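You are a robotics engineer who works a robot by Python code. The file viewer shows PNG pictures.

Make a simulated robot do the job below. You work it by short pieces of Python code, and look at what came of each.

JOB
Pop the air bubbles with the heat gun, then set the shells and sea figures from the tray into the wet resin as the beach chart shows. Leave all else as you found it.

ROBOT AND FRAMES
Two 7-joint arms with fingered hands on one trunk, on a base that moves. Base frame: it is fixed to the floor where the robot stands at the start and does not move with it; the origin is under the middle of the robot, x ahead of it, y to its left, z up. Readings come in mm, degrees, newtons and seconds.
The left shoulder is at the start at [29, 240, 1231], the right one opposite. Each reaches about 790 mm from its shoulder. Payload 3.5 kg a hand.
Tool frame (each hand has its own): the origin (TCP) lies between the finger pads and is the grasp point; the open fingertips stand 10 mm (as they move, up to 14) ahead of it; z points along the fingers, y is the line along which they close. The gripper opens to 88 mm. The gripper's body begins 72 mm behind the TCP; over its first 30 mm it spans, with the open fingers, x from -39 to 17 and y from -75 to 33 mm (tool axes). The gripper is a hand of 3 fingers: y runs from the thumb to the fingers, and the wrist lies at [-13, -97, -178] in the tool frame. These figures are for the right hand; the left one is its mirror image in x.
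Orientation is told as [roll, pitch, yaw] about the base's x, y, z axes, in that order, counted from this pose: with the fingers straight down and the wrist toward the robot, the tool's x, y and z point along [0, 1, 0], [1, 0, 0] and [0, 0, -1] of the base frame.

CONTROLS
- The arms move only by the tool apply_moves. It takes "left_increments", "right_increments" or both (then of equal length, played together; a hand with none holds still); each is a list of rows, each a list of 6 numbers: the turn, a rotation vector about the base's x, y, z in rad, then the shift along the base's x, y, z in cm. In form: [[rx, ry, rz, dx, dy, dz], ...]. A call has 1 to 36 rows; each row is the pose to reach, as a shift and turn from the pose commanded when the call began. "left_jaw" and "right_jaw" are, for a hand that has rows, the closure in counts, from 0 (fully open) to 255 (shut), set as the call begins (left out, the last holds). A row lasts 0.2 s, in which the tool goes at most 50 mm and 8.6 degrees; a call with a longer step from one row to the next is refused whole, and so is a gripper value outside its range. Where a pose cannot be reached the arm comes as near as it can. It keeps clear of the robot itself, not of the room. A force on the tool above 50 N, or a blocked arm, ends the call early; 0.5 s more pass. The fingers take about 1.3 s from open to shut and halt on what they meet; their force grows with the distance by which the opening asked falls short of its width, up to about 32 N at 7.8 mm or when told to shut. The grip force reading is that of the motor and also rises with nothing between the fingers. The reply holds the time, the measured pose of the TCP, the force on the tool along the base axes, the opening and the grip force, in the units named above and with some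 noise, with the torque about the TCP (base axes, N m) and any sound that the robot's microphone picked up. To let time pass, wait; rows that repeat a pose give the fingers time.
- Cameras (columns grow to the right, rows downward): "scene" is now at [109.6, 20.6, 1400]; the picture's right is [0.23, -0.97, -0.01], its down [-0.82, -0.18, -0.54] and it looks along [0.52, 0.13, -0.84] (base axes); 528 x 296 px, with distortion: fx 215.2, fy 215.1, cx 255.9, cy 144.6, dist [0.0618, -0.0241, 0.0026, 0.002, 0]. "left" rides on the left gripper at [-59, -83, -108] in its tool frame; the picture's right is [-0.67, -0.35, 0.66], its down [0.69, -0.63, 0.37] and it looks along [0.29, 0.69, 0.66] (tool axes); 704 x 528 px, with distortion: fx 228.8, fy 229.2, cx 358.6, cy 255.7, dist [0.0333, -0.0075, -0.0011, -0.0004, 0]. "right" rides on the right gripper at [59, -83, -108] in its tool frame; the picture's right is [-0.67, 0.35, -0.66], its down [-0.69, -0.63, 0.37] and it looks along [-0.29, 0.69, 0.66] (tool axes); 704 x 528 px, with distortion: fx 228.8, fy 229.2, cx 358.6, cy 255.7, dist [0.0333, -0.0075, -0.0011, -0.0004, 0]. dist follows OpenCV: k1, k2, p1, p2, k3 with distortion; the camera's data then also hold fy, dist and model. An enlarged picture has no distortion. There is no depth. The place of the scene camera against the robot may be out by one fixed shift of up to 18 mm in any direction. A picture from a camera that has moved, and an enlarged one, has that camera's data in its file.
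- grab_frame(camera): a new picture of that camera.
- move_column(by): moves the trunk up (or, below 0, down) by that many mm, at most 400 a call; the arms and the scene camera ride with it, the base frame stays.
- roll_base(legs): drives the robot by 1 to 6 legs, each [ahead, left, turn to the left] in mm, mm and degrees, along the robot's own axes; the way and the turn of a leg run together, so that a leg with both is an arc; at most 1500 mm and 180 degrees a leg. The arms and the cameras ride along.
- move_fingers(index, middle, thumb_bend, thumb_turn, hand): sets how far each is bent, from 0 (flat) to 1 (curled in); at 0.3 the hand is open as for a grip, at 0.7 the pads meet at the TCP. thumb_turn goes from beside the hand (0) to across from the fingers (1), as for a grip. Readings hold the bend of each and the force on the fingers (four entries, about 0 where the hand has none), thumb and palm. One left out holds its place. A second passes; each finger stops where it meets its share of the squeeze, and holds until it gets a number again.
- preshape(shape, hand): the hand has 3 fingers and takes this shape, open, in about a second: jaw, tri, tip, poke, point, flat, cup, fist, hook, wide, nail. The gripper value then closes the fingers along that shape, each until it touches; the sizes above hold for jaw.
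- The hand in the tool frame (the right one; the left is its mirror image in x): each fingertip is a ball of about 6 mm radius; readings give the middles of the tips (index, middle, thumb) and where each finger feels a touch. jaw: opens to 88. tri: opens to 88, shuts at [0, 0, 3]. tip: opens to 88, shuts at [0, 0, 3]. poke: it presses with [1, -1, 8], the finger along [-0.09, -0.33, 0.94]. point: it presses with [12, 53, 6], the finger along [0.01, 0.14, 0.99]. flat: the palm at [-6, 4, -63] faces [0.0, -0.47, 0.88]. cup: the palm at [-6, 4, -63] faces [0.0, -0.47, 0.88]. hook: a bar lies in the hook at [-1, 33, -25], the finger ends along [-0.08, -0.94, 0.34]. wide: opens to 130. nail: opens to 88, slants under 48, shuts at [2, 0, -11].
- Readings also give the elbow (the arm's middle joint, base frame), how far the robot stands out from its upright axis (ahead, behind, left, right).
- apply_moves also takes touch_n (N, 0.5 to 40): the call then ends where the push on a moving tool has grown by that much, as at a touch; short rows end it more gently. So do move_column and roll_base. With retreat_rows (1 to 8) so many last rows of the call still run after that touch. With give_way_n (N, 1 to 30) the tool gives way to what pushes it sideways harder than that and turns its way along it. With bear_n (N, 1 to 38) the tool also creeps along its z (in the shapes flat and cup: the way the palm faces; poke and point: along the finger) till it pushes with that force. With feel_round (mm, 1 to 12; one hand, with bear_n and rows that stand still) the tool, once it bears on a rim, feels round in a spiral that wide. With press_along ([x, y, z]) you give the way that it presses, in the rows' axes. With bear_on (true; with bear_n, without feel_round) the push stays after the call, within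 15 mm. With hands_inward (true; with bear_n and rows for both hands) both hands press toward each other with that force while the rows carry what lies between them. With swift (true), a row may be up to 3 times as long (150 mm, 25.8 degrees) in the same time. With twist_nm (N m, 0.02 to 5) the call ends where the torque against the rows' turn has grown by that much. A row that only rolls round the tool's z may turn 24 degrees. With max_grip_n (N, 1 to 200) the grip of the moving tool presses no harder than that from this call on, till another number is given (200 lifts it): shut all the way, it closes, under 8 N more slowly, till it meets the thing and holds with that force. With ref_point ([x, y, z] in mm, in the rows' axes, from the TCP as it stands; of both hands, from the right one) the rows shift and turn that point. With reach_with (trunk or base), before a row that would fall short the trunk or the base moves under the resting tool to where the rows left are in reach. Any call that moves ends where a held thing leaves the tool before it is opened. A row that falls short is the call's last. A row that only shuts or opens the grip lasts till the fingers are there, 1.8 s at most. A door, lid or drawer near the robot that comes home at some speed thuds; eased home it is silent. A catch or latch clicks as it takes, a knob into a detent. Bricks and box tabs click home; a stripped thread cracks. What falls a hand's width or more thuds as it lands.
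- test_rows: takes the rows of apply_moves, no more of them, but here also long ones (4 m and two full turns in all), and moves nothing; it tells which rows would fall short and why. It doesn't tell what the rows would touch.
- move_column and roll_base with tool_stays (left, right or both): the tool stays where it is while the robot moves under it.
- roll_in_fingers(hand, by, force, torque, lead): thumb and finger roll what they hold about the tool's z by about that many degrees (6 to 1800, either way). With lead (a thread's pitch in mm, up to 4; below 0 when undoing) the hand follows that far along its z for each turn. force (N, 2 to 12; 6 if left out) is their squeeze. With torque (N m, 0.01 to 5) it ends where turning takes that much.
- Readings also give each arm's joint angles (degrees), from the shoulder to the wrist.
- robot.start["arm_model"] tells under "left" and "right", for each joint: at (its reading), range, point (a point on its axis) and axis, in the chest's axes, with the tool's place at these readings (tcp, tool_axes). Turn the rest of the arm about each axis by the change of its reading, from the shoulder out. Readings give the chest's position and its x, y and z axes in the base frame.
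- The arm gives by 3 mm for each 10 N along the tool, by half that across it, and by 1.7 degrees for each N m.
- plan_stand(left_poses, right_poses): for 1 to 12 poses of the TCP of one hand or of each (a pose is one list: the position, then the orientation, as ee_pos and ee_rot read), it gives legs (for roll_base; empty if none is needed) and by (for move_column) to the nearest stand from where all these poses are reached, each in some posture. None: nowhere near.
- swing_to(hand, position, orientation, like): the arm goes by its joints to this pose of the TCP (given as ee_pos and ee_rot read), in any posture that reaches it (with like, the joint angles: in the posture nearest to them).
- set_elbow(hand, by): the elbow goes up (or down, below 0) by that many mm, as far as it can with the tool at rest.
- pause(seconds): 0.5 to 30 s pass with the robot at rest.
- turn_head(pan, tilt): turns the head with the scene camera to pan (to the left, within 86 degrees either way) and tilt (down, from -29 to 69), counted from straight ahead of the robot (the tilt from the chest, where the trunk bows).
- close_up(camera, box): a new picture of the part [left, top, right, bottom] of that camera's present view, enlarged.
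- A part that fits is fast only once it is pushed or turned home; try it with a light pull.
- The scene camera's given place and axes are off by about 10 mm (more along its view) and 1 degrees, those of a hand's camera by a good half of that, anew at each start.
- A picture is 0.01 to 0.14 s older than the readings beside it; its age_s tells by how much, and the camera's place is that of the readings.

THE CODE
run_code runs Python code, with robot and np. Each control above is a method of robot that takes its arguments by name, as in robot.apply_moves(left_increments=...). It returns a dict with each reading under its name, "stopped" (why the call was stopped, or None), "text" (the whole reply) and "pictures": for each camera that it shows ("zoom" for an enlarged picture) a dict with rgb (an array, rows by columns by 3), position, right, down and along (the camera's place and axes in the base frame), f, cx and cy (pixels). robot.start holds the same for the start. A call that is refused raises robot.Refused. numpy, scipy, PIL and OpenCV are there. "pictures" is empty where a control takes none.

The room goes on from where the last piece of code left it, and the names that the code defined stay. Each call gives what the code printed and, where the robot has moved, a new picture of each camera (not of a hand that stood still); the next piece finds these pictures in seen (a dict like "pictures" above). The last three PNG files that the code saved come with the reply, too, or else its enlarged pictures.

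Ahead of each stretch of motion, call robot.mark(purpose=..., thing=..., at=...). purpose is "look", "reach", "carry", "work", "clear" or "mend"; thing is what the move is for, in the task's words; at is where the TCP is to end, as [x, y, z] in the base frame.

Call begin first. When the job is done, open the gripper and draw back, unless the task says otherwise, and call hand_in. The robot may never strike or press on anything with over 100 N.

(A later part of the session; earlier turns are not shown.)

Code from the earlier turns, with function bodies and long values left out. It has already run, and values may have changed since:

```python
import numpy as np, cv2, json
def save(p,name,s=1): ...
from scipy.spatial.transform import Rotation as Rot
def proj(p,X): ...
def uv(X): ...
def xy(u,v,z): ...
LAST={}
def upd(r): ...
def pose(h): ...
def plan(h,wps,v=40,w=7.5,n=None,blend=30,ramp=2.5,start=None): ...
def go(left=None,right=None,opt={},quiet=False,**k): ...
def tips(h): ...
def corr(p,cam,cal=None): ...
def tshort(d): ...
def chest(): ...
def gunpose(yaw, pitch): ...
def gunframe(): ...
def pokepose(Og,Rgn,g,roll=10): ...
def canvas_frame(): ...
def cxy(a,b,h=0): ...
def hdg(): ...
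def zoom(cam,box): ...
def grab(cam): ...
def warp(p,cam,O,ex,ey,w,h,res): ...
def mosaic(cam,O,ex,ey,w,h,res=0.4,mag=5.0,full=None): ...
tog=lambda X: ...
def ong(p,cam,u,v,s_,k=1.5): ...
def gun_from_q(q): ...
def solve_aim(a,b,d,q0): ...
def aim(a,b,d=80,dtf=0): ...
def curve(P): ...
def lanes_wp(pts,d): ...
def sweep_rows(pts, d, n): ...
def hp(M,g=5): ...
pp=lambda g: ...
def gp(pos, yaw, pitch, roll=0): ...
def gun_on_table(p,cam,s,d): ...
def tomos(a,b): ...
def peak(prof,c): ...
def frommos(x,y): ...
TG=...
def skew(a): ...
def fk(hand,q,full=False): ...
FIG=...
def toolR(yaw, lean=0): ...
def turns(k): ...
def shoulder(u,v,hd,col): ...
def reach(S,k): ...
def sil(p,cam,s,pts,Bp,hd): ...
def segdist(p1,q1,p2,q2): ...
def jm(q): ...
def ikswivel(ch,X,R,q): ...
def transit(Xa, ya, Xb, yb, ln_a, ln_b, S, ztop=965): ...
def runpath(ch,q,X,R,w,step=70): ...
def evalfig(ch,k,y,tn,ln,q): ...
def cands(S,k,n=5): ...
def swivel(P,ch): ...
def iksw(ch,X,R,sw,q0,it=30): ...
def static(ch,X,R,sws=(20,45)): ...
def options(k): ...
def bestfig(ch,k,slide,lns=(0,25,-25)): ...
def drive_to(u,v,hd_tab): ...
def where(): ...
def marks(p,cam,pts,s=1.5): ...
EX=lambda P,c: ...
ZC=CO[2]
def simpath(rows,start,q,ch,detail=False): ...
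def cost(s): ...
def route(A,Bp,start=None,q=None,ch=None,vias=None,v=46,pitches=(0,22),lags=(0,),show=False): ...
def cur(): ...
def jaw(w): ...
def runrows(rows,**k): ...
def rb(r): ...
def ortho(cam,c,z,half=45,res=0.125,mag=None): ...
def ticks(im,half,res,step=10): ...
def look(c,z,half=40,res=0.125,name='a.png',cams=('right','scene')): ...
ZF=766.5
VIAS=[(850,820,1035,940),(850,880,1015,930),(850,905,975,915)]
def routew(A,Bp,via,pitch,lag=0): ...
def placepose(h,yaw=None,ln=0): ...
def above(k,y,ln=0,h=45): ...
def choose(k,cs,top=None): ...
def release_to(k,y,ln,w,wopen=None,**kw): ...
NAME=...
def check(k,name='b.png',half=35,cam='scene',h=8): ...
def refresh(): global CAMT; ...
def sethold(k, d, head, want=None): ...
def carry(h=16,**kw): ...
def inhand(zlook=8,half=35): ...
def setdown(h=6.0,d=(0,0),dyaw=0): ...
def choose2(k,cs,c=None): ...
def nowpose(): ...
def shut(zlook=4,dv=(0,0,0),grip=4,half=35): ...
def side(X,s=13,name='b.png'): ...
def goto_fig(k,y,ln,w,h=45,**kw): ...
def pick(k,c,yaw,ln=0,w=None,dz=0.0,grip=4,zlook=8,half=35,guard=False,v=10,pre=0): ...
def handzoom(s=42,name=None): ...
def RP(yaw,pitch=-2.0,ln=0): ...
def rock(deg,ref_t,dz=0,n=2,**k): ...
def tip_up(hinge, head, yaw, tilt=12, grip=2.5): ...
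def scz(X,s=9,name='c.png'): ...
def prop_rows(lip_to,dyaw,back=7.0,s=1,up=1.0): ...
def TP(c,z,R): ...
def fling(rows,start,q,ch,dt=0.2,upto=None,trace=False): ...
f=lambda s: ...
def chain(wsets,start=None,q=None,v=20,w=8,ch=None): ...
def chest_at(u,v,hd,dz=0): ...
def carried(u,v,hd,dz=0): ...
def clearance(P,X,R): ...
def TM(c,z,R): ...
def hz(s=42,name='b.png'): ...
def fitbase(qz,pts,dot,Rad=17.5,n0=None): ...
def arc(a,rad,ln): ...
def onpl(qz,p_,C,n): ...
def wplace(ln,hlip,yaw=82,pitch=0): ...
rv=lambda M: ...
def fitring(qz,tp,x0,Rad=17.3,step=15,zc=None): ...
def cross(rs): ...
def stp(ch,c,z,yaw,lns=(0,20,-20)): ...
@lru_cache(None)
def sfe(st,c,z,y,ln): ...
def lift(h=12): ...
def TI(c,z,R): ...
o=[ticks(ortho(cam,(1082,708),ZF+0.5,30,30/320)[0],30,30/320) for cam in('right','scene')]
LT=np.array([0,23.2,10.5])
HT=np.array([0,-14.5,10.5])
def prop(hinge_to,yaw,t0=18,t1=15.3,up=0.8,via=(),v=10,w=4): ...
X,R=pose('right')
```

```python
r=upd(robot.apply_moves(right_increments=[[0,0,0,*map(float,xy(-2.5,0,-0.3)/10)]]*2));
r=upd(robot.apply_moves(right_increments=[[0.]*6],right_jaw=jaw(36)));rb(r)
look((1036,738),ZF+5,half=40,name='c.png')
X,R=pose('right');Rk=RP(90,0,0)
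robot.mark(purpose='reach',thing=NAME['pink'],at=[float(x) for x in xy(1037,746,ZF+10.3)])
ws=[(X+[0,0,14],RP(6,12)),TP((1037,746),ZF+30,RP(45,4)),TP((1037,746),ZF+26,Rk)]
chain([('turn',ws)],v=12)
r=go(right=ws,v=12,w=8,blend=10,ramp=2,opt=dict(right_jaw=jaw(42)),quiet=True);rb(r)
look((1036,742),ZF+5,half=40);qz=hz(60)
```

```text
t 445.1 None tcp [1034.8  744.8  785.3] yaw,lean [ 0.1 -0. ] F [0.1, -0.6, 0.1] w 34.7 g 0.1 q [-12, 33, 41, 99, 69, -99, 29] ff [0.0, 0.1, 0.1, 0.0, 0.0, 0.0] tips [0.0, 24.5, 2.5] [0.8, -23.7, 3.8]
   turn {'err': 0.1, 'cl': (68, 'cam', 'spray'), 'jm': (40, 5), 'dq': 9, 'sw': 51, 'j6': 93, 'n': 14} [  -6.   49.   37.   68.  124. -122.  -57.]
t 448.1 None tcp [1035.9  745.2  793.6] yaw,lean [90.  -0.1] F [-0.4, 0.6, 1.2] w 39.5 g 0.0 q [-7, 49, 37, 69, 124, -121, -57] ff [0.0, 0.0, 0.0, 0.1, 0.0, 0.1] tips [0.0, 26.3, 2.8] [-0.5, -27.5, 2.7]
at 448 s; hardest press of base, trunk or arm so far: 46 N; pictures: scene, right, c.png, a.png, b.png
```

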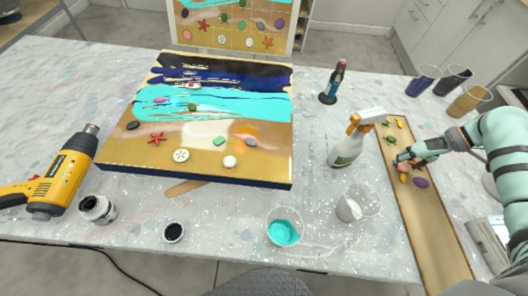

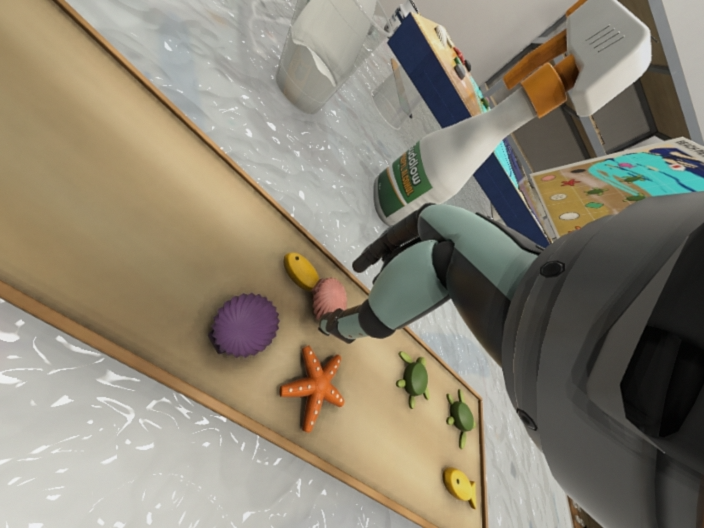

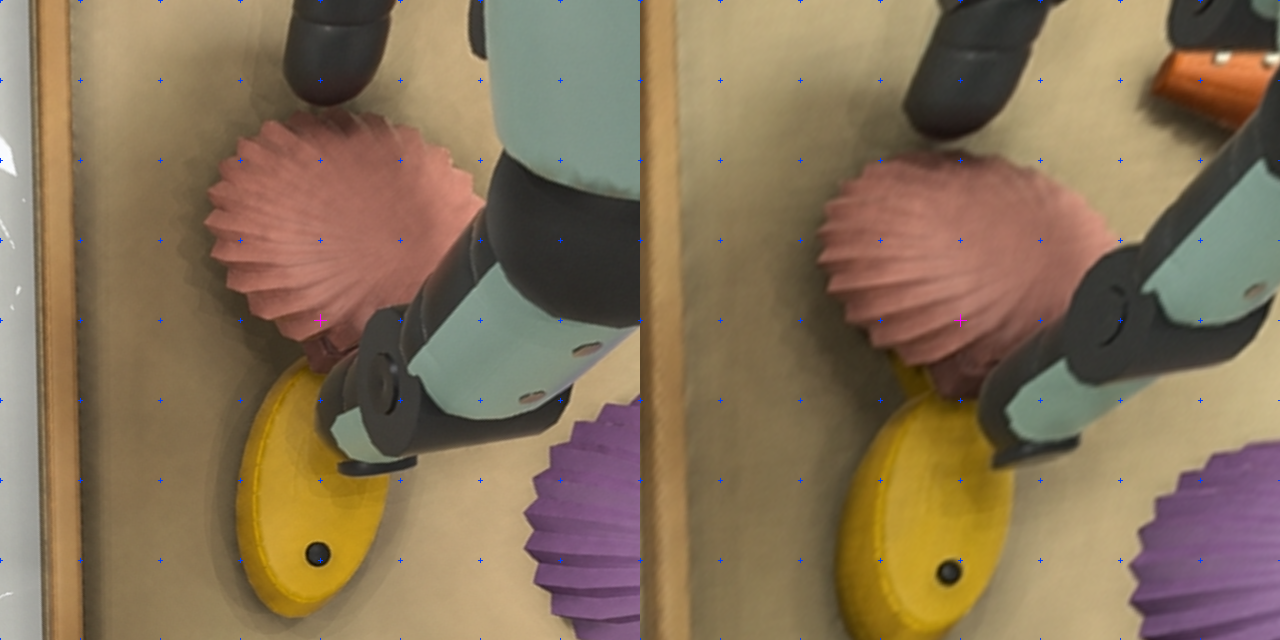

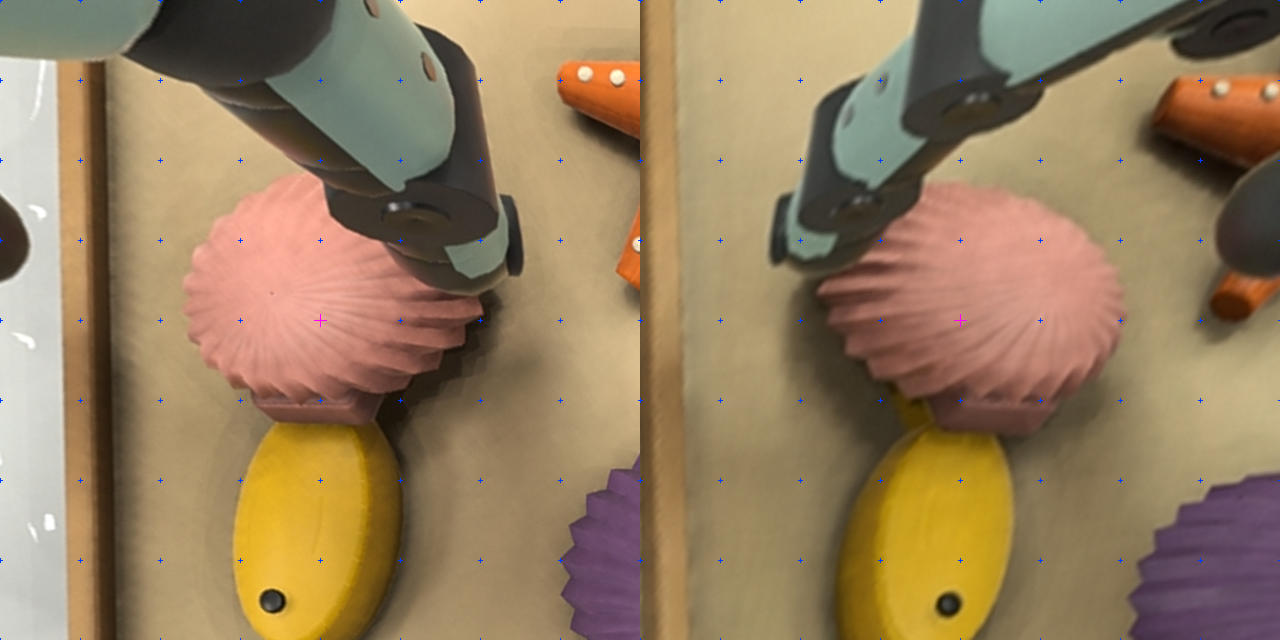

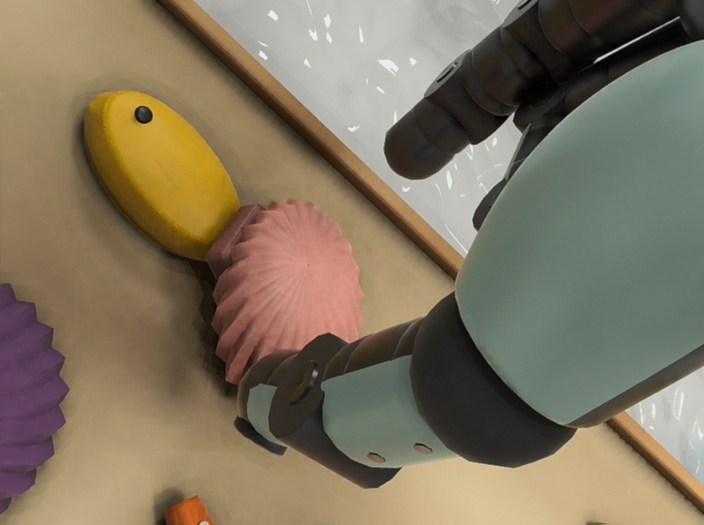

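```python
Rk=RP(89,-0.3,0);c=(1039.7,747.3)
r=go(right=[TP(c,ZF+19,Rk),TP(c,ZF+7.0,Rk)],v=4.5,w=4,blend=5,ramp=2,opt=dict(right_jaw=jaw(38.5)),quiet=True);rb(r)
print([uv(t).round(1) for t in tips('right')])
look(c,ZF+7,half=40);qz=hz(42)
```

```text
t 449.6 None tcp [1036.7  748.1  775.8] yaw,lean [89.1 -0.3] F [-0.3, -0.1, 0.6] w 39.0 g 0.1 q [-4, 47, 38, 64, 121, -121, -60] ff [0.0, 0.1, 0.1, 0.0, 0.6, 0.0] tips [0.0, 26.3, 2.8] [-0.2, -26.4, 2.7] right_touch: [-, -, [3.0, -29.2, 10.5]]
[array([1010.4,  748.5,  773.2]), array([1040.2,  756.4,  816. ]), array([1063.1,  747.9,  772.9])]
at 450 s; hardest press of base, trunk or arm so far: 46 N; pictures: scene, right, a.png, b.png
```

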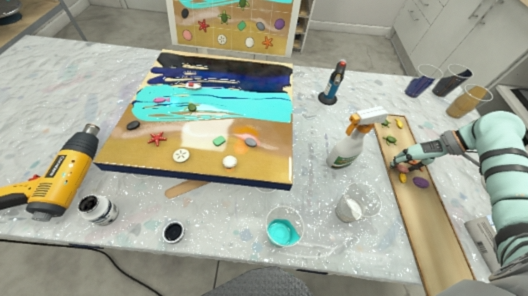

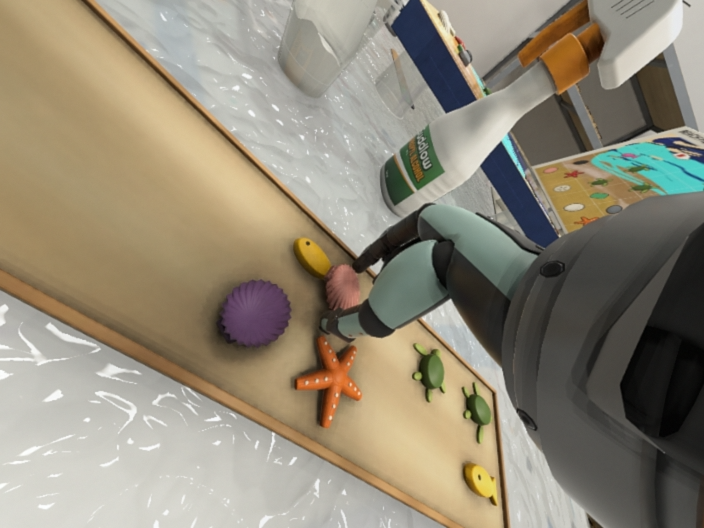

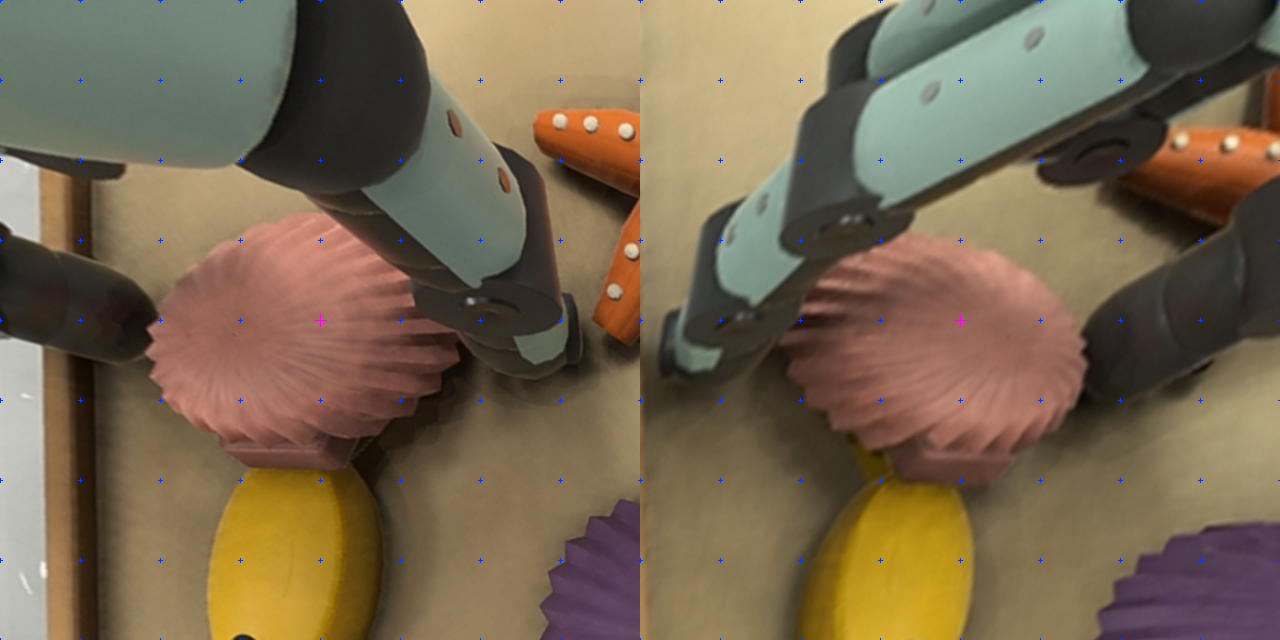

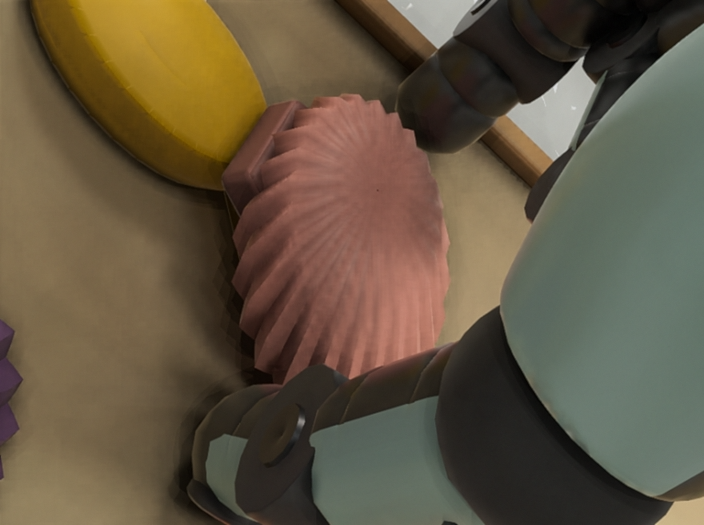

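```python
r=upd(robot.apply_moves(right_increments=[[0,0,0,*map(float,xy(0.6,0,-0.1)/10)]]*2,right_jaw=255,max_grip_n=3));rb(r)
if min(r['right_finger forces'][0],r['right_finger forces'][4])<1.0: r=upd(robot.pause(seconds=0.5));rb(r)
X,R=pose('right');U=proj(corr(grab('right'),'right'),X+R@np.array([0,0,5.]))[0];BOX=[round(U[0])-56,round(U[1])-42,round(U[0])+56,round(U[1])+42]
im0=zoom('right',BOX)['rgb']
robot.mark(purpose='carry',thing=NAME['pink'],at=[float(x) for x in cxy(*TG['pink'][:2],13)])
r=upd(robot.apply_moves(right_increments=[[0,0,0,0,0,z] for z in(.15,.4,.6)]));rb(r);im1=zoom('right',BOX)['rgb']
r=upd(robot.pause(seconds=1.0));rb(r);im2=zoom('right',BOX)['rgb']
def shift(a,b,box):
    x0,y0,x1,y1=box;g=lambda im:cv2.cvtColor(np.asarray(im,np.uint8),cv2.COLOR_RGB2GRAY).astype(np.float32)
    A,B=g(a),g(b);hp_=lambda x:x-cv2.GaussianBlur(x,(0,0),8);A,B=hp_(A),hp_(B)
    T=A[y0:y1,x0:x1];S=B[y0-30:y1+30,x0-30:x1+30];M=cv2.matchTemplate(S,T,cv2.TM_CCOEFF_NORMED);j,i=np.unravel_index(M.argmax(),M.shape)
    def sub(m,k): return k+(0.5*(m[k-1]-m[k+1])/(m[k-1]-2*m[k]+m[k+1]) if 0<k<len(m)-1 else 0)
    return round(float(sub(M[j],i))-30,2),round(float(sub(M[:,i],j))-30,2),round(float(M.max()),2)
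for a,b in((im0,im1),(im1,im2)): print('shell',shift(a,b,(275,150,420,340)),'thumb',shift(a,b,(250,380,420,480)))
save(np.hstack([im0,im2]),'a.png')
```

```text
t 450.8 None tcp [1039.6  746.6  776.7] yaw,lean [89.1 -0.3] F [-0.2, -0.6, 0.8] w 30.1 g 2.9 q [-4, 47, 38, 64, 121, -121, -60] ff [2.8, 0.0, 0.1, 0.0, 3.0, 0.1] tips [-0.8, 22.3, 4.0] [-0.4, -22.4, 2.8] right_touch: [[0.3, 18.0, 4.2], -, [0.5, -16.7, 3.7]]
t 451.8 None tcp [1039.1  747.1  782.1] yaw,lean [89.1 -0.3] F [1.3, -0.5, -1.0] w 29.7 g 3.0 q [-4, 48, 38, 65, 122, -122, -59] ff [2.8, 0.1, 0.0, 0.0, 2.7, 0.1] tips [-0.8, 22.3, 4.0] [-0.4, -22.4, 2.8] right_touch: [[-0.6, 18.2, 4.5], -, [0.0, -17.1, 4.3]]
t 452.8 None tcp [1039.   747.2  782.1] yaw,lean [89.1 -0.3] F [-0.3, 0.1, -0.4] w 29.7 g 3.0 q [-4, 48, 38, 65, 122, -122, -59] ff [2.8, 0.1, 0.0, 0.0, 2.7, 0.1] tips [-0.8, 22.3, 4.0] [-0.4, -22.4, 2.8] right_touch: [[-0.1, 18.0, 4.2], -, [1.0, -16.9, 3.6]]
shell (-1.02, -1.32, 0.91) thumb (0.26, -1.66, 0.97)
shell (0.0, -0.0, 0.99) thumb (-0.0, 0.01, 1.0)
at 453 s; hardest press of base, trunk or arm so far: 46 N; pictures: scene, right, a.png
```

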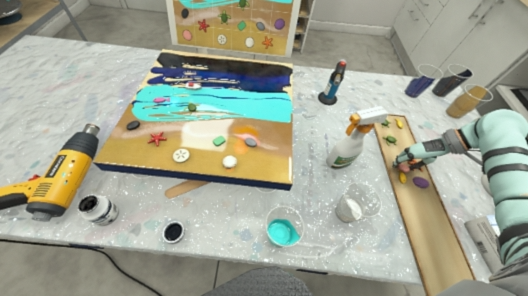

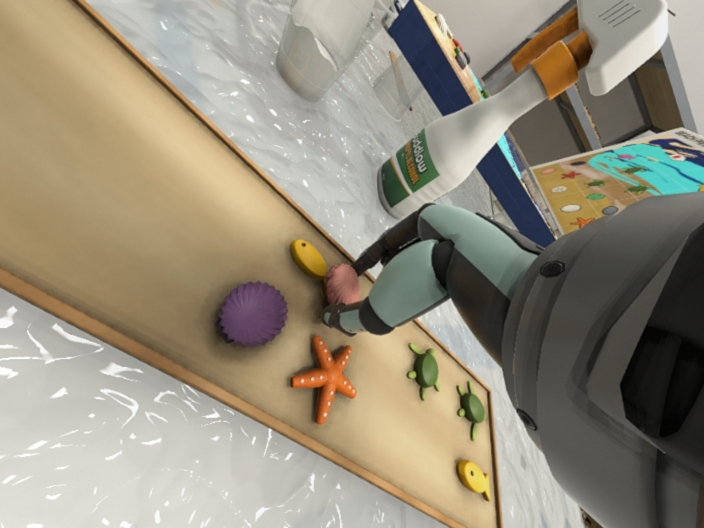

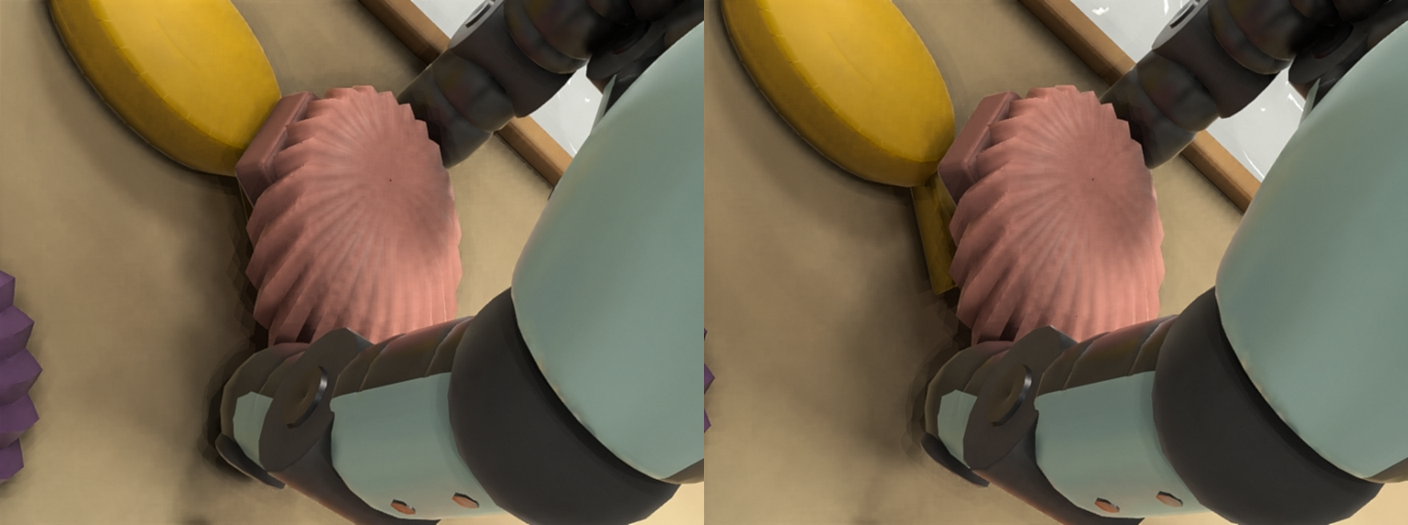

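```python
ch=chest()
# pink fish carry, as run
st=(xy(1088.2,730.3,787.6),toolR(99.1,0));qa=[-1,51,43,54,126,-138,-65]
Xb=cxy(*TG['pfish'][:2],25.7)
w=routew((st[0],99.1,0),(Xb,17.4,0),(850,880,1015,930),0,0.6);rows=plan('right',w,v=34,w=8.2,blend=50,start=st)
S,tr=fling(rows,st,qa,ch,trace=True);print('pfish',S.round(3),len(rows));print(np.round(tr[::4],2).tolist())
# white
ch2=chest_at(776,231,26.6);st=(xy(961.7,853,784.5),RP(84.9,0,17.3));Xp,Rp=wplace(58,3)
ws=[(st[0]+[0,0,25],st[1]),TM((972,880),870,RP(82,0,12)),TM((920,900),935,RP(82,0,6)),TM((800,895),950,RP(82,0,6)),TM((660,810),935,RP(82,0,17)),(Xp+xy(20,40,33),RP(82,0,48)),(Xp+[0,0,11],Rp)]
rows=plan('right',ws,v=21.5,w=4,blend=50,ramp=4,start=st);S,tr=fling(rows,st,[13,61,-14,81,106,-56,-59],ch2,trace=True);print('white',np.round(S,3).tolist());print(np.round(tr[::4],2).tolist())
X,R=pose('right');q=np.array(LAST['right_joint angles']);Xb=cxy(*TG['pink'][:2],24)
for via in VIAS:
  for pt in(0,12):
    for lag in(-.6,0,.6):
        w=routew(cur(),(Xb,115.5,10),via,pt,lag);rows=plan('right',w,v=34,w=8.2,blend=50);s=simpath(rows,(X,R),q,ch)
        print(via,pt,lag,np.round(fling(rows,(X,R),q,ch),3).tolist(),f(s))
```

```text
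pfish [-0.2  0.   0.3] 32
[[-0.0, -0.0, -0.0], [-0.03, -0.04, 0.0], [-0.07, -0.04, 0.02], [-0.1, -0.06, 0.06], [-0.14, -0.07, 0.09], [-0.18, -0.08, 0.15], [-0.23, -0.06, 0.2], [-0.24, 0.0, 0.23]]
white [0.022, 0.008, 0.296]
[[-0.0, -0.0, -0.0], [-0.01, 0.0, 0.01], [-0.02, 0.02, 0.03], [-0.02, 0.02, 0.05], [-0.03, 0.02, 0.07], [-0.05, 0.02, 0.09], [-0.04, 0.01, 0.15], [-0.0, 0.0, 0.23], [0.02, 0.01, 0.29]]
(850, 820, 1035, 940) 0 -0.6 [-0.347, -0.151, 0.159] {'err': 0.2, 'cl': (22, 'upper', 'sprayhead'), 'jm': (10, 5), 'dq': 7, 'sw': 42, 'j6': 81, 'n': 32}
(850, 820, 1035, 940) 0 0 [-0.359, -0.138, 0.151] {'err': 0.2, 'cl': (23, 'upper', 'sprayhead'), 'jm': (11, 5), 'dq': 7, 'sw': 42, 'j6': 81, 'n': 32}
(850, 820, 1035, 940) 0 0.6 [-0.37, -0.125, 0.142] {'err': 0.2, 'cl': (23, 'upper', 'sprayhead'), 'jm': (12, 5), 'dq': 7, 'sw': 43, 'j6': 80, 'n': 32}
(850, 820, 1035, 940) 12 -0.6 [-0.305, -0.151, 0.201] {'err': 3.1, 'cl': (21, 'upper', 'sprayhead'), 'jm': (3, 5), 'dq': 8, 'sw': 31, 'j6': 87, 'n': 32}
(850, 820, 1035, 940) 12 0 [-0.338, -0.153, 0.176] {'err': 0.2, 'cl': (19, 'upper', 'sprayhead'), 'jm': (3, 5), 'dq': 7, 'sw': 41, 'j6': 81, 'n': 32}
(850, 820, 1035, 940) 12 0.6 [-0.352, -0.141, 0.166] {'err': 0.2, 'cl': (19, 'upper', 'sprayhead'), 'jm': (5, 5), 'dq': 8, 'sw': 42, 'j6': 81, 'n': 32}
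(850, 880, 1015, 930) 0 -0.6 [-0.294, -0.057, 0.237] {'err': 0.2, 'cl': (18, 'upper', 'sprayhead'), 'jm': (14, 5), 'dq': 6, 'sw': 34, 'j6': 85, 'n': 33}
(850, 880, 1015, 930) 0 0 [-0.303, -0.048, 0.229] {'err': 0.2, 'cl': (18, 'upper', 'sprayhead'), 'jm': (16, 5), 'dq': 6, 'sw': 35, 'j6': 85, 'n': 33}
(850, 880, 1015, 930) 0 0.6 [-0.311, -0.039, 0.221] {'err': 0.2, 'cl': (18, 'upper', 'sprayhead'), 'jm': (17, 5), 'dq': 6, 'sw': 36, 'j6': 84, 'n': 33}
(850, 880, 1015, 930) 12 -0.6 [-0.282, -0.07, 0.266] {'err': 0.2, 'cl': (18, 'fore', 'sprayhead'), 'jm': (5, 5), 'dq': 7, 'sw': 33, 'j6': 86, 'n': 33}
(850, 880, 1015, 930) 12 0 [-0.292, -0.067, 0.254] {'err': 0.2, 'cl': (18, 'fore', 'sprayhead'), 'jm': (7, 5), 'dq': 7, 'sw': 34, 'j6': 85, 'n': 33}
(850, 880, 1015, 930) 12 0.6 [-0.301, -0.061, 0.243] {'err': 0.2, 'cl': (19, 'fore', 'sprayhead'), 'jm': (9, 5), 'dq': 7, 'sw': 35, 'j6': 85, 'n': 33}
(850, 905, 975, 915) 0 -0.6 [-0.262, -0.028, 0.263] {'err': 0.2, 'cl': (15, 'fore', 'sprayhead'), 'jm': (21, 5), 'dq': 7, 'sw': 30, 'j6': 88, 'n': 33}
(850, 905, 975, 915) 0 0 [-0.27, -0.02, 0.256] {'err': 0.2, 'cl': (15, 'fore', 'sprayhead'), 'jm': (22, 5), 'dq': 7, 'sw': 31, 'j6': 87, 'n': 33}
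(850, 905, 975, 915) 0 0.6 [-0.278, -0.011, 0.248] {'err': 0.2, 'cl': (15, 'fore', 'sprayhead'), 'jm': (23, 5), 'dq': 7, 'sw': 32, 'j6': 87, 'n': 33}
(850, 905, 975, 915) 12 -0.6 [-0.267, -0.048, 0.294] {'err': 0.2, 'cl': (7, 'fore', 'sprayhead'), 'jm': (13, 5), 'dq': 8, 'sw': 29, 'j6': 88, 'n': 33}
(850, 905, 975, 915) 12 0 [-0.272, -0.044, 0.281] {'err': 0.2, 'cl': (7, 'fore', 'sprayhead'), 'jm': (15, 5), 'dq': 7, 'sw': 30, 'j6': 88, 'n': 33}
(850, 905, 975, 915) 12 0.6 [-0.279, -0.037, 0.269] {'err': 0.2, 'cl': (8, 'fore', 'sprayhead'), 'jm': (17, 5), 'dq': 7, 'sw': 31, 'j6': 87, 'n': 33}
at 453 s; hardest press of base, trunk or arm so far: 46 N; pictures: none, as the robot has not moved
```

```python
def chunks(w,v,wr,k=None,blend=50,ramp=3):
    # one smooth path, cut into calls of at most 36 rows
    st=pose('right');fine=plan('right',w,v=4,w=4*wr/v,blend=blend,ramp=0,start=st)
    P=[(st[0]+np.array(r_[3:])*10,Rot.from_rotvec(r_[:3]).as_matrix()@st[1]) for r_ in fine]
    n=k or int(np.ceil(len(P)*4/v/32));idx=np.linspace(0,len(P),n+1).astype(int)
    return [P[idx[i]:idx[i+1]] for i in range(n)]
def runchunk(P,v,wr,ramp=3,**opt):
    rows=plan('right',P,v=v,w=wr,blend=0,ramp=ramp);s=simpath(rows,pose('right'),np.array(LAST['right_joint angles']),chest());S=fling(rows,pose('right'),LAST['right_joint angles'],chest())
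    print(f(s),np.round(S,3).tolist());assert s['cl'][0]>11 and s['err']<2 and len(rows)<=36
    r=runrows(rows,**opt);rb(r);return r
Xb=cxy(*TG['pink'][:2],24)
w=routew(cur(),(Xb,115.5,10),(850,880,1015,930),0,0)
CH=chunks(w,20,5,k=2);print([len(c) for c in CH],uv(CH[0][-1][0]))
r=runchunk(CH[0],20,5)
im3=zoom('right',BOX)['rgb'];print('shell',shift(im2,im3,(275,150,420,340)),'thumb',shift(im2,im3,(250,380,420,480)));save(np.hstack([im2,im3]),'a.png')
```

```text
[130, 131] [ 738.   852.2 1010.4]
{'err': 0.2, 'cl': (66, 'fore', 'towel'), 'jm': (16, 5), 'dq': 3, 'sw': 51, 'j6': 117, 'n': 29} [-0.077, -0.017, 0.069]
t 459.0 None tcp [ 736.3  852.2 1011.3] yaw,lean [101.6   4.9] F [-0.5, 0.0, -0.1] w 30.5 g 3.0 q [37, 62, 0, 85, 132, -115, -19] ff [2.9, 0.0, 0.0, 0.0, 2.9, 0.1] tips [0.9, 20.9, 3.3] [-0.3, -21.6, 1.3] right_touch: [[0.9, 16.5, 4.1], -, [-0.3, -17.5, 4.1]]
shell (-4.67, 7.06, 0.68) thumb (-0.34, 7.32, 0.9)
at 459 s; hardest press of base, trunk or arm so far: 46 N; pictures: scene, right, a.png
```

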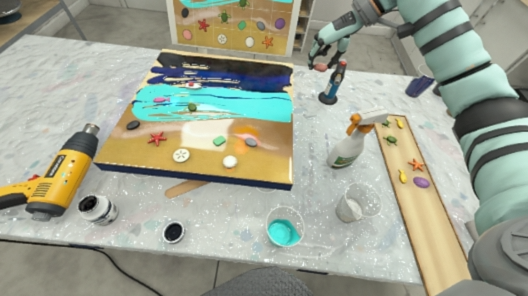

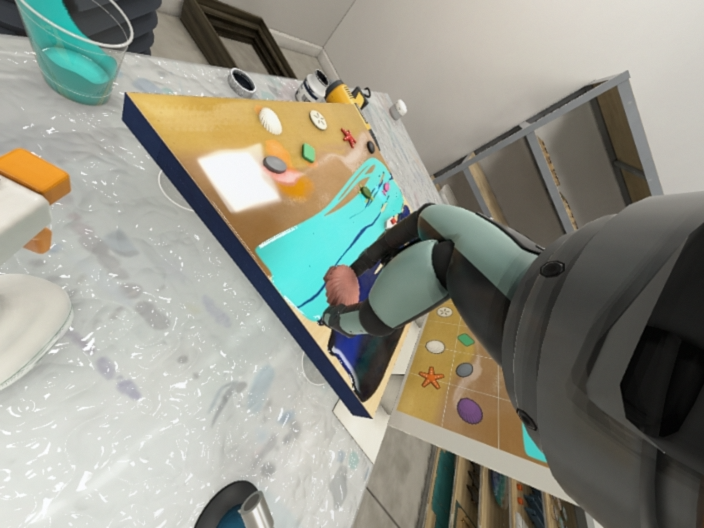

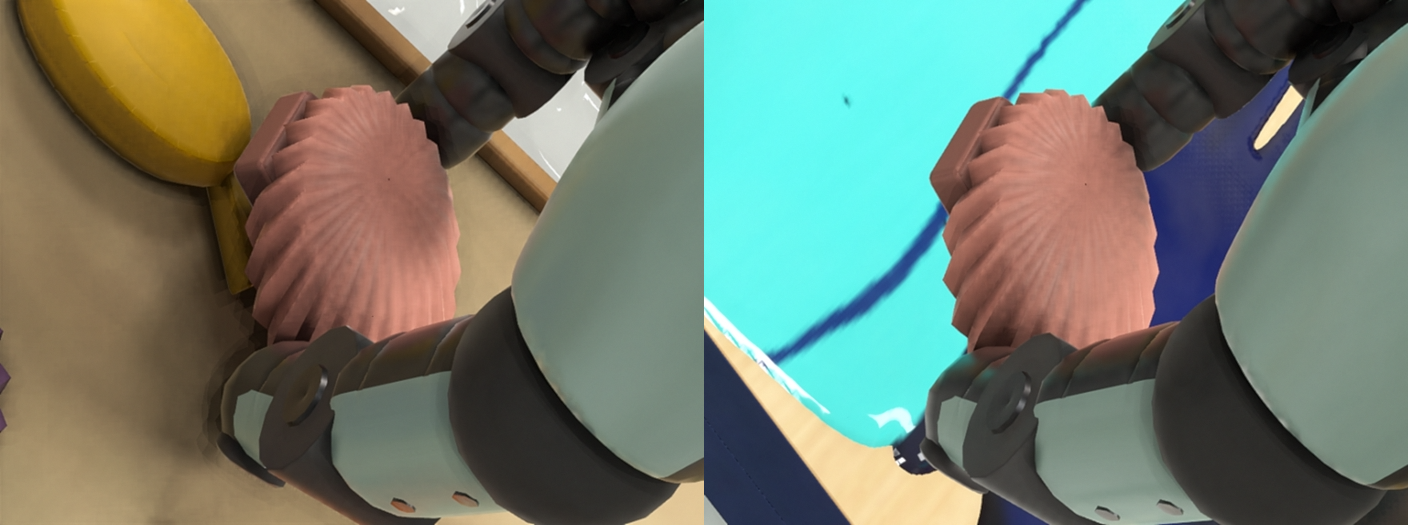

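```python
r=runchunk(CH[1],17,5)
im4=zoom('right',BOX)['rgb'];print('shell',shift(im3,im4,(275,150,420,340)),'thumb',shift(im3,im4,(250,380,420,480)));save(np.hstack([im3,im4]),'b.png')
X,R=pose('right');REF=np.array([-0.6,0,6.]);print(uv(X+R@REF),uv(cxy(*TG['pink'][:2])));side(X,22,'c.png');check('pink','a.png',cam='right',h=(X+R@REF)[2]-ZC+2);pass
```

```text
{'err': 0.2, 'cl': (17, 'upper', 'sprayhead'), 'jm': (28, 2), 'dq': 3, 'sw': 37, 'j6': 84, 'n': 34} [-0.084, -0.009, 0.052]
t 466.8 None tcp [290.4 636.9 892.8] yaw,lean [115.7   9.8] F [0.2, 1.3, -0.6] w 30.3 g 2.9 q [65, 10, -44, 69, 82, -78, -13] ff [2.8, 0.0, 0.1, 0.0, 2.8, 0.1] tips [0.0, 21.6, 3.4] [-0.7, -22.4, 2.7] right_touch: [[1.0, 16.4, 4.7], -, [-0.4, -16.9, 3.3]]
shell (-3.63, -0.53, 0.58) thumb (1.74, -5.09, 0.76)
[289.7 638.3 887. ] [289.9 637.  870. ]
at 467 s; hardest press of base, trunk or arm so far: 46 N; pictures: scene, right, b.png, c.png, a.png
```

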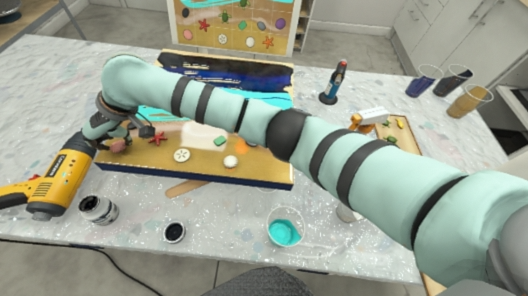

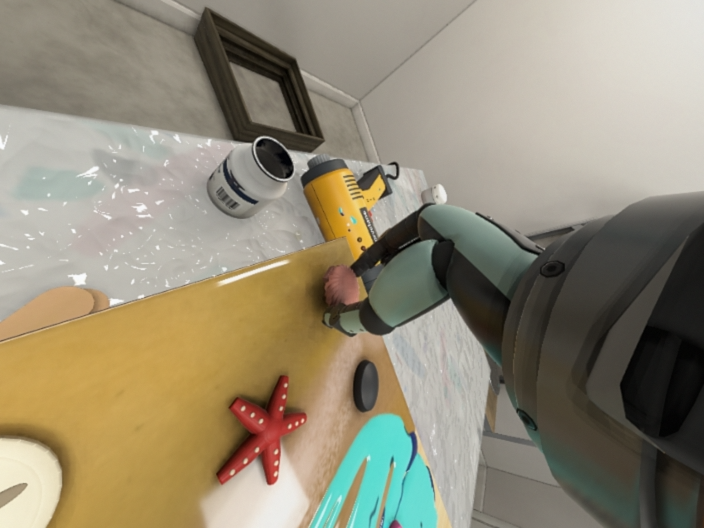

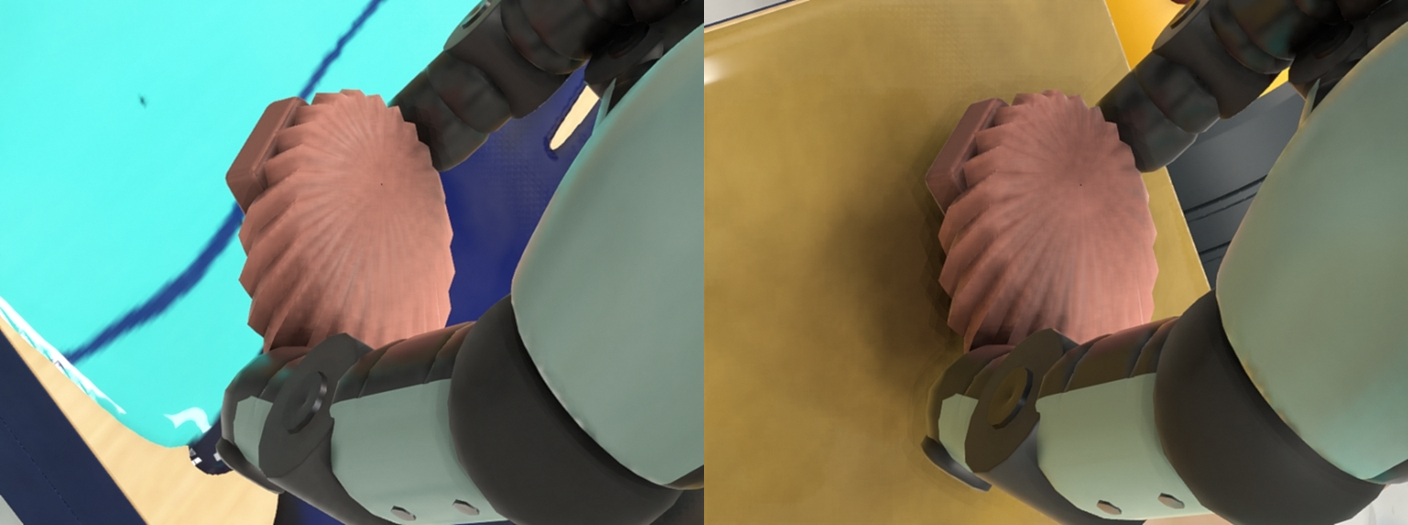

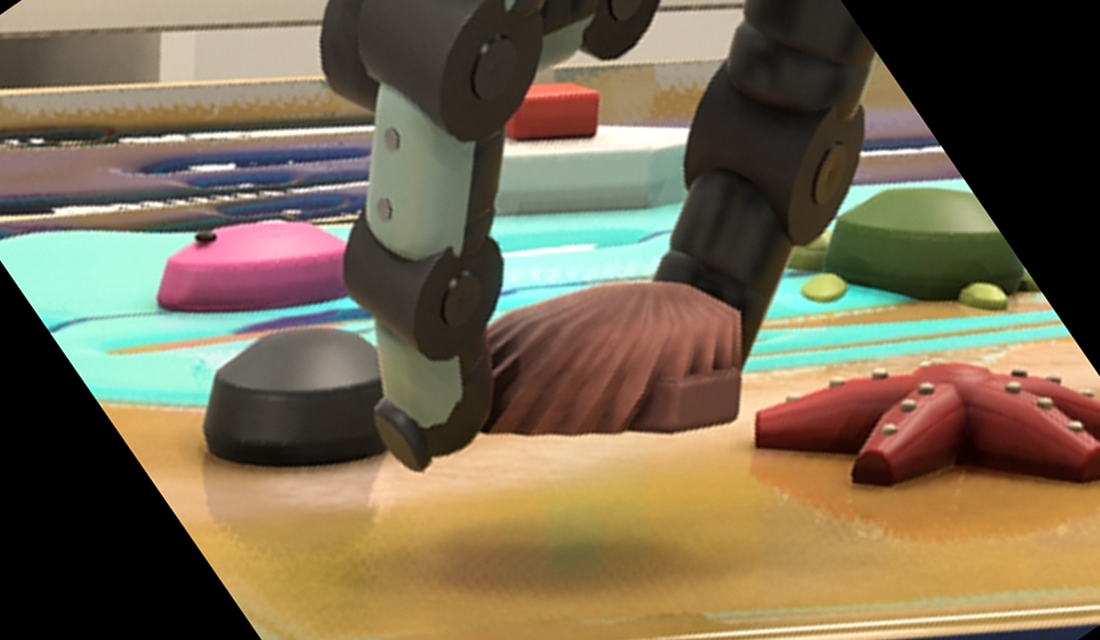

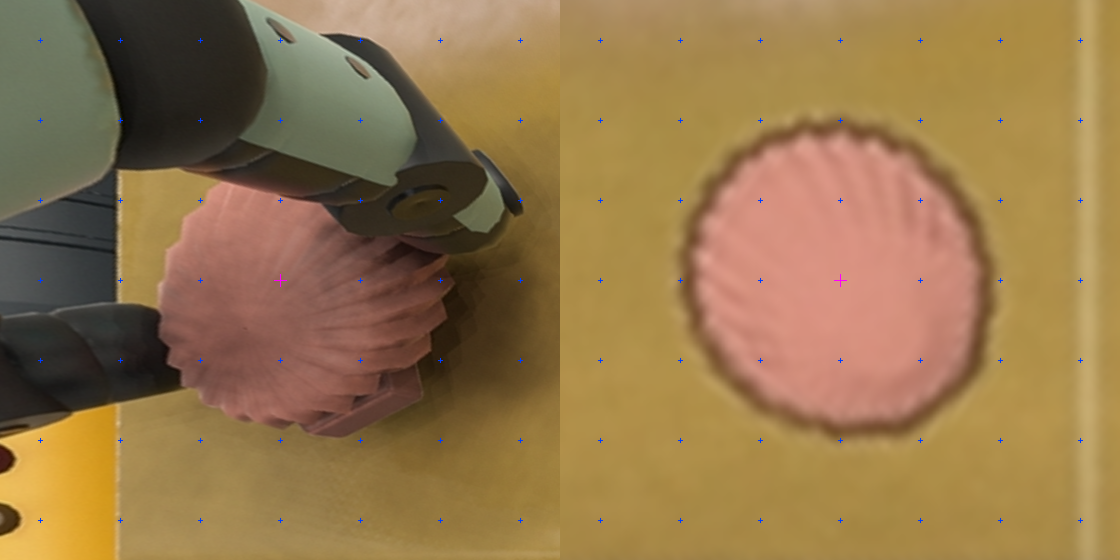

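```python
X,R=pose('right')
r=go(right=[(X+xy(-0.8,-0.3,882.3-X[2]),R)],v=4,ramp=2,quiet=True);rb(r)
robot.mark(purpose='clear',thing=NAME['pink'],at=[float(x) for x in X+[0,0,30]])
r=upd(robot.apply_moves(right_increments=[[0.]*6],right_jaw=jaw(44)));rb(r)
side(X-[0,0,10],20,'c.png');check('pink','a.png',cam='right',h=4)
FIG['ostar']=(1086.7,766.9,91)
choose('ostar',[(-17,98,0),(19,26,0),(19,26,-15),(19,98,0),(-17,26,0),(55,26,0)])
```

```text
t 468.0 None tcp [291.8 636.1 882.2] yaw,lean [115.7   9.8] F [0.3, -0.2, -0.3] w 30.3 g 2.8 q [64, 10, -44, 68, 81, -77, -14] ff [2.9, 0.0, 0.0, 0.1, 2.9, 0.0] tips [0.0, 21.6, 3.4] [-0.7, -22.4, 2.7] right_touch: [[2.1, 16.6, 3.6], -, [-1.7, -17.0, 4.1]]
t 469.5 None tcp [291.8 636.2 882.4] yaw,lean [115.7   9.8] F [-0.2, -0.3, 0.5] w 43.4 g 0.0 q [64, 10, -44, 68, 81, -77, -14] ff [0.1, 0.1, 0.0, 0.0, 0.1, 0.0] tips [-0.4, 28.1, 3.6] [-0.2, -27.7, 3.3]
(-17, 81, 0) 56 in {'err': 0.2, 'cl': (27, 'upper', 'sprayhead'), 'jm': (24, 4), 'dq': 12, 'sw': 55, 'j6': 74, 'n': 25} at 0 78 ('wrist', 'top') 
      out {'err': 0.0, 'cl': (47, 'thumb', 'sprayhead'), 'jm': (11, 4), 'dq': 9, 'sw': 55, 'j6': 71, 'n': 19}
(19, 45, 0) 69 in {'err': 0.2, 'cl': (27, 'upper', 'sprayhead'), 'jm': (29, 4), 'dq': 11, 'sw': 52, 'j6': 77, 'n': 25} at 0 75 ('fore', 'box') 
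      out {'err': 0.2, 'cl': (48, 'thumb', 'sprayhead'), 'jm': (3, 4), 'dq': 8, 'sw': 54, 'j6': 75, 'n': 19}
(19, 45, -15) 78 in {'err': 0.2, 'cl': (28, 'upper', 'sprayhead'), 'jm': (32, 4), 'dq': 10, 'sw': 56, 'j6': 79, 'n': 25} at 0 30 ('fore', 'towel') 
      out {'err': 0.0, 'cl': (30, 'fore', 'towel'), 'jm': (7, 4), 'dq': 9, 'sw': 59, 'j6': 80, 'n': 19}
(19, 117, 0) 71 in {'err': 0.2, 'cl': (27, 'upper', 'sprayhead'), 'jm': (29, 4), 'dq': 11, 'sw': 52, 'j6': 77, 'n': 25} at 0 75 ('fore', 'box') 
      out {'err': 0.1, 'cl': (28, 'fore', 'sprayhead'), 'jm': (24, 4), 'dq': 8, 'sw': 51, 'j6': 75, 'n': 19}
(-17, 9, 0) 127 in {'err': 0.2, 'cl': (27, 'upper', 'sprayhead'), 'jm': (24, 4), 'dq': 12, 'sw': 55, 'j6': 74, 'n': 25} at 0 78 ('wrist', 'top') 
      out {'err': 0.3, 'cl': (3, 'upper', 'cup'), 'jm': (3, 4), 'dq': 21, 'sw': 43, 'j6': 71, 'n': 19}
(55, 81, 0) 75 in {'err': 0.2, 'cl': (28, 'upper', 'sprayhead'), 'jm': (27, 5), 'dq': 9, 'sw': 55, 'j6': 79, 'n': 25} at 0 27 ('fore', 'towel') 
      out {'err': 0.0, 'cl': (27, 'fore', 'towel'), 'jm': (12, 4), 'dq': 9, 'sw': 56, 'j6': 88, 'n': 19}
at 470 s; hardest press of base, trunk or arm so far: 46 N; pictures: scene, right, c.png, a.png
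```

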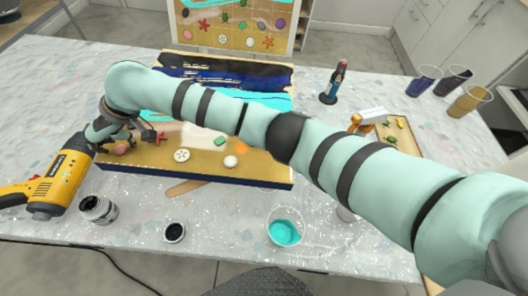

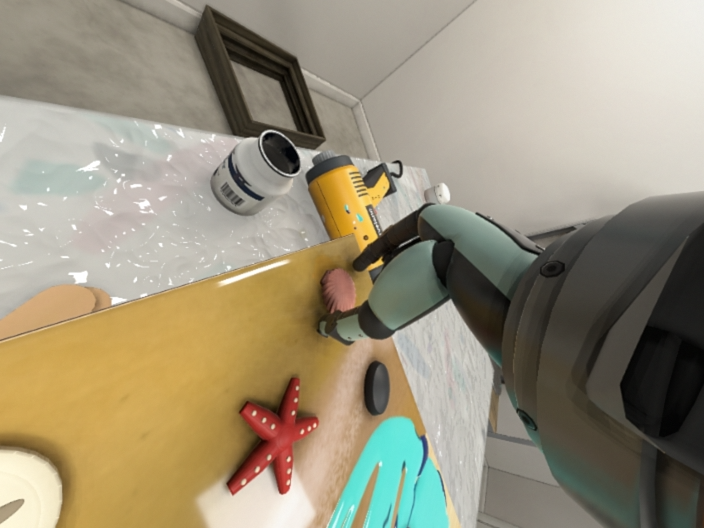

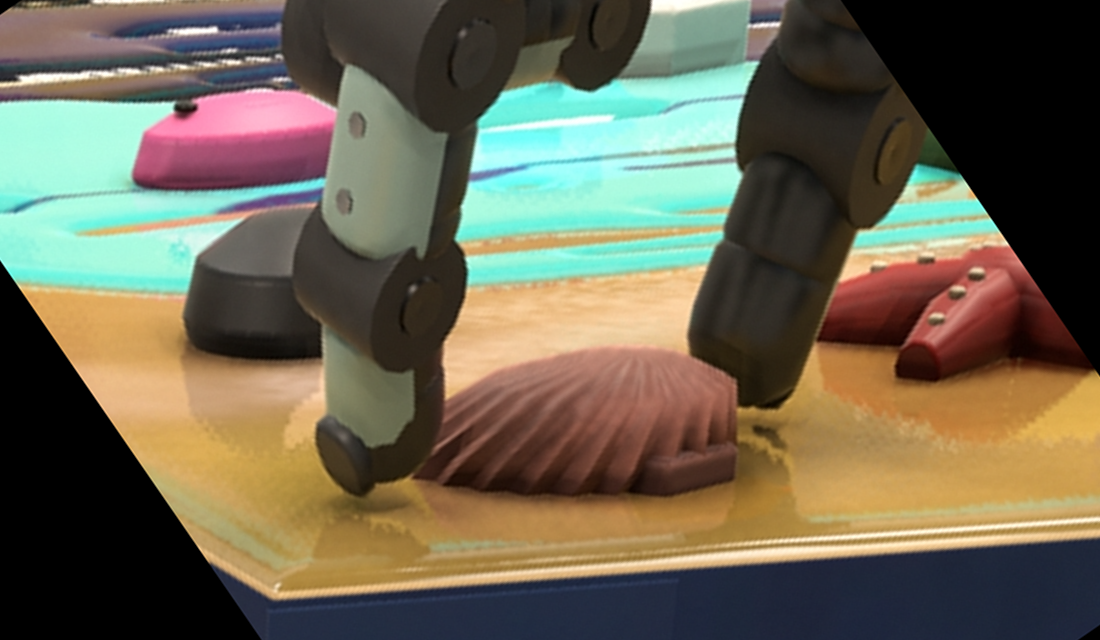

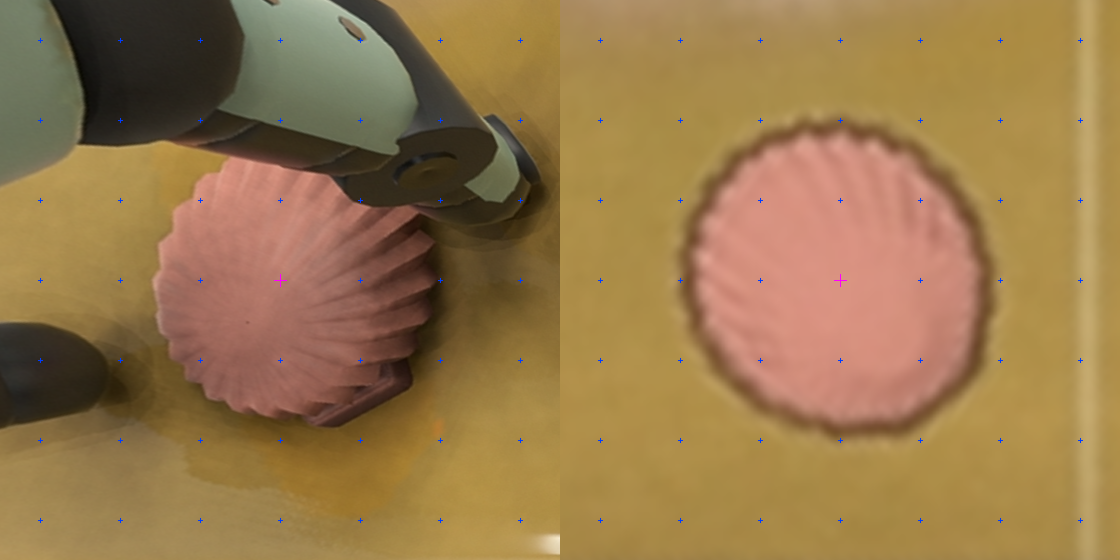

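```python
FIG['ostar']=(1082.4,765.4,91)
r=goto_fig('ostar',19,0,34,h=38)
look((1086.7,766.9),ZF+5,half=40)
```

```text
37 {'err': np.float64(0.2), 'cl': (27, 'upper', 'sprayhead'), 'jm': (25, 4), 'dq': 12, 'sw': 49, 'j6': 79, 'n': 25} ((850, 820, 1035, 940), 0, -0.6)
t 475.6 None tcp [1080.4  767.8  805. ] yaw,lean [19.1  0.1] F [0.0, 0.3, 0.1] w 35.1 g 0.0 q [-17, 37, 48, 90, 85, -80, -10] ff [0.0, 0.1, 0.0, 0.0, 0.0, 0.0] tips [-0.6, 22.4, 3.1] [0.1, -24.0, 1.9]
at 476 s; hardest press of base, trunk or arm so far: 46 N; pictures: scene, right, a.png
```

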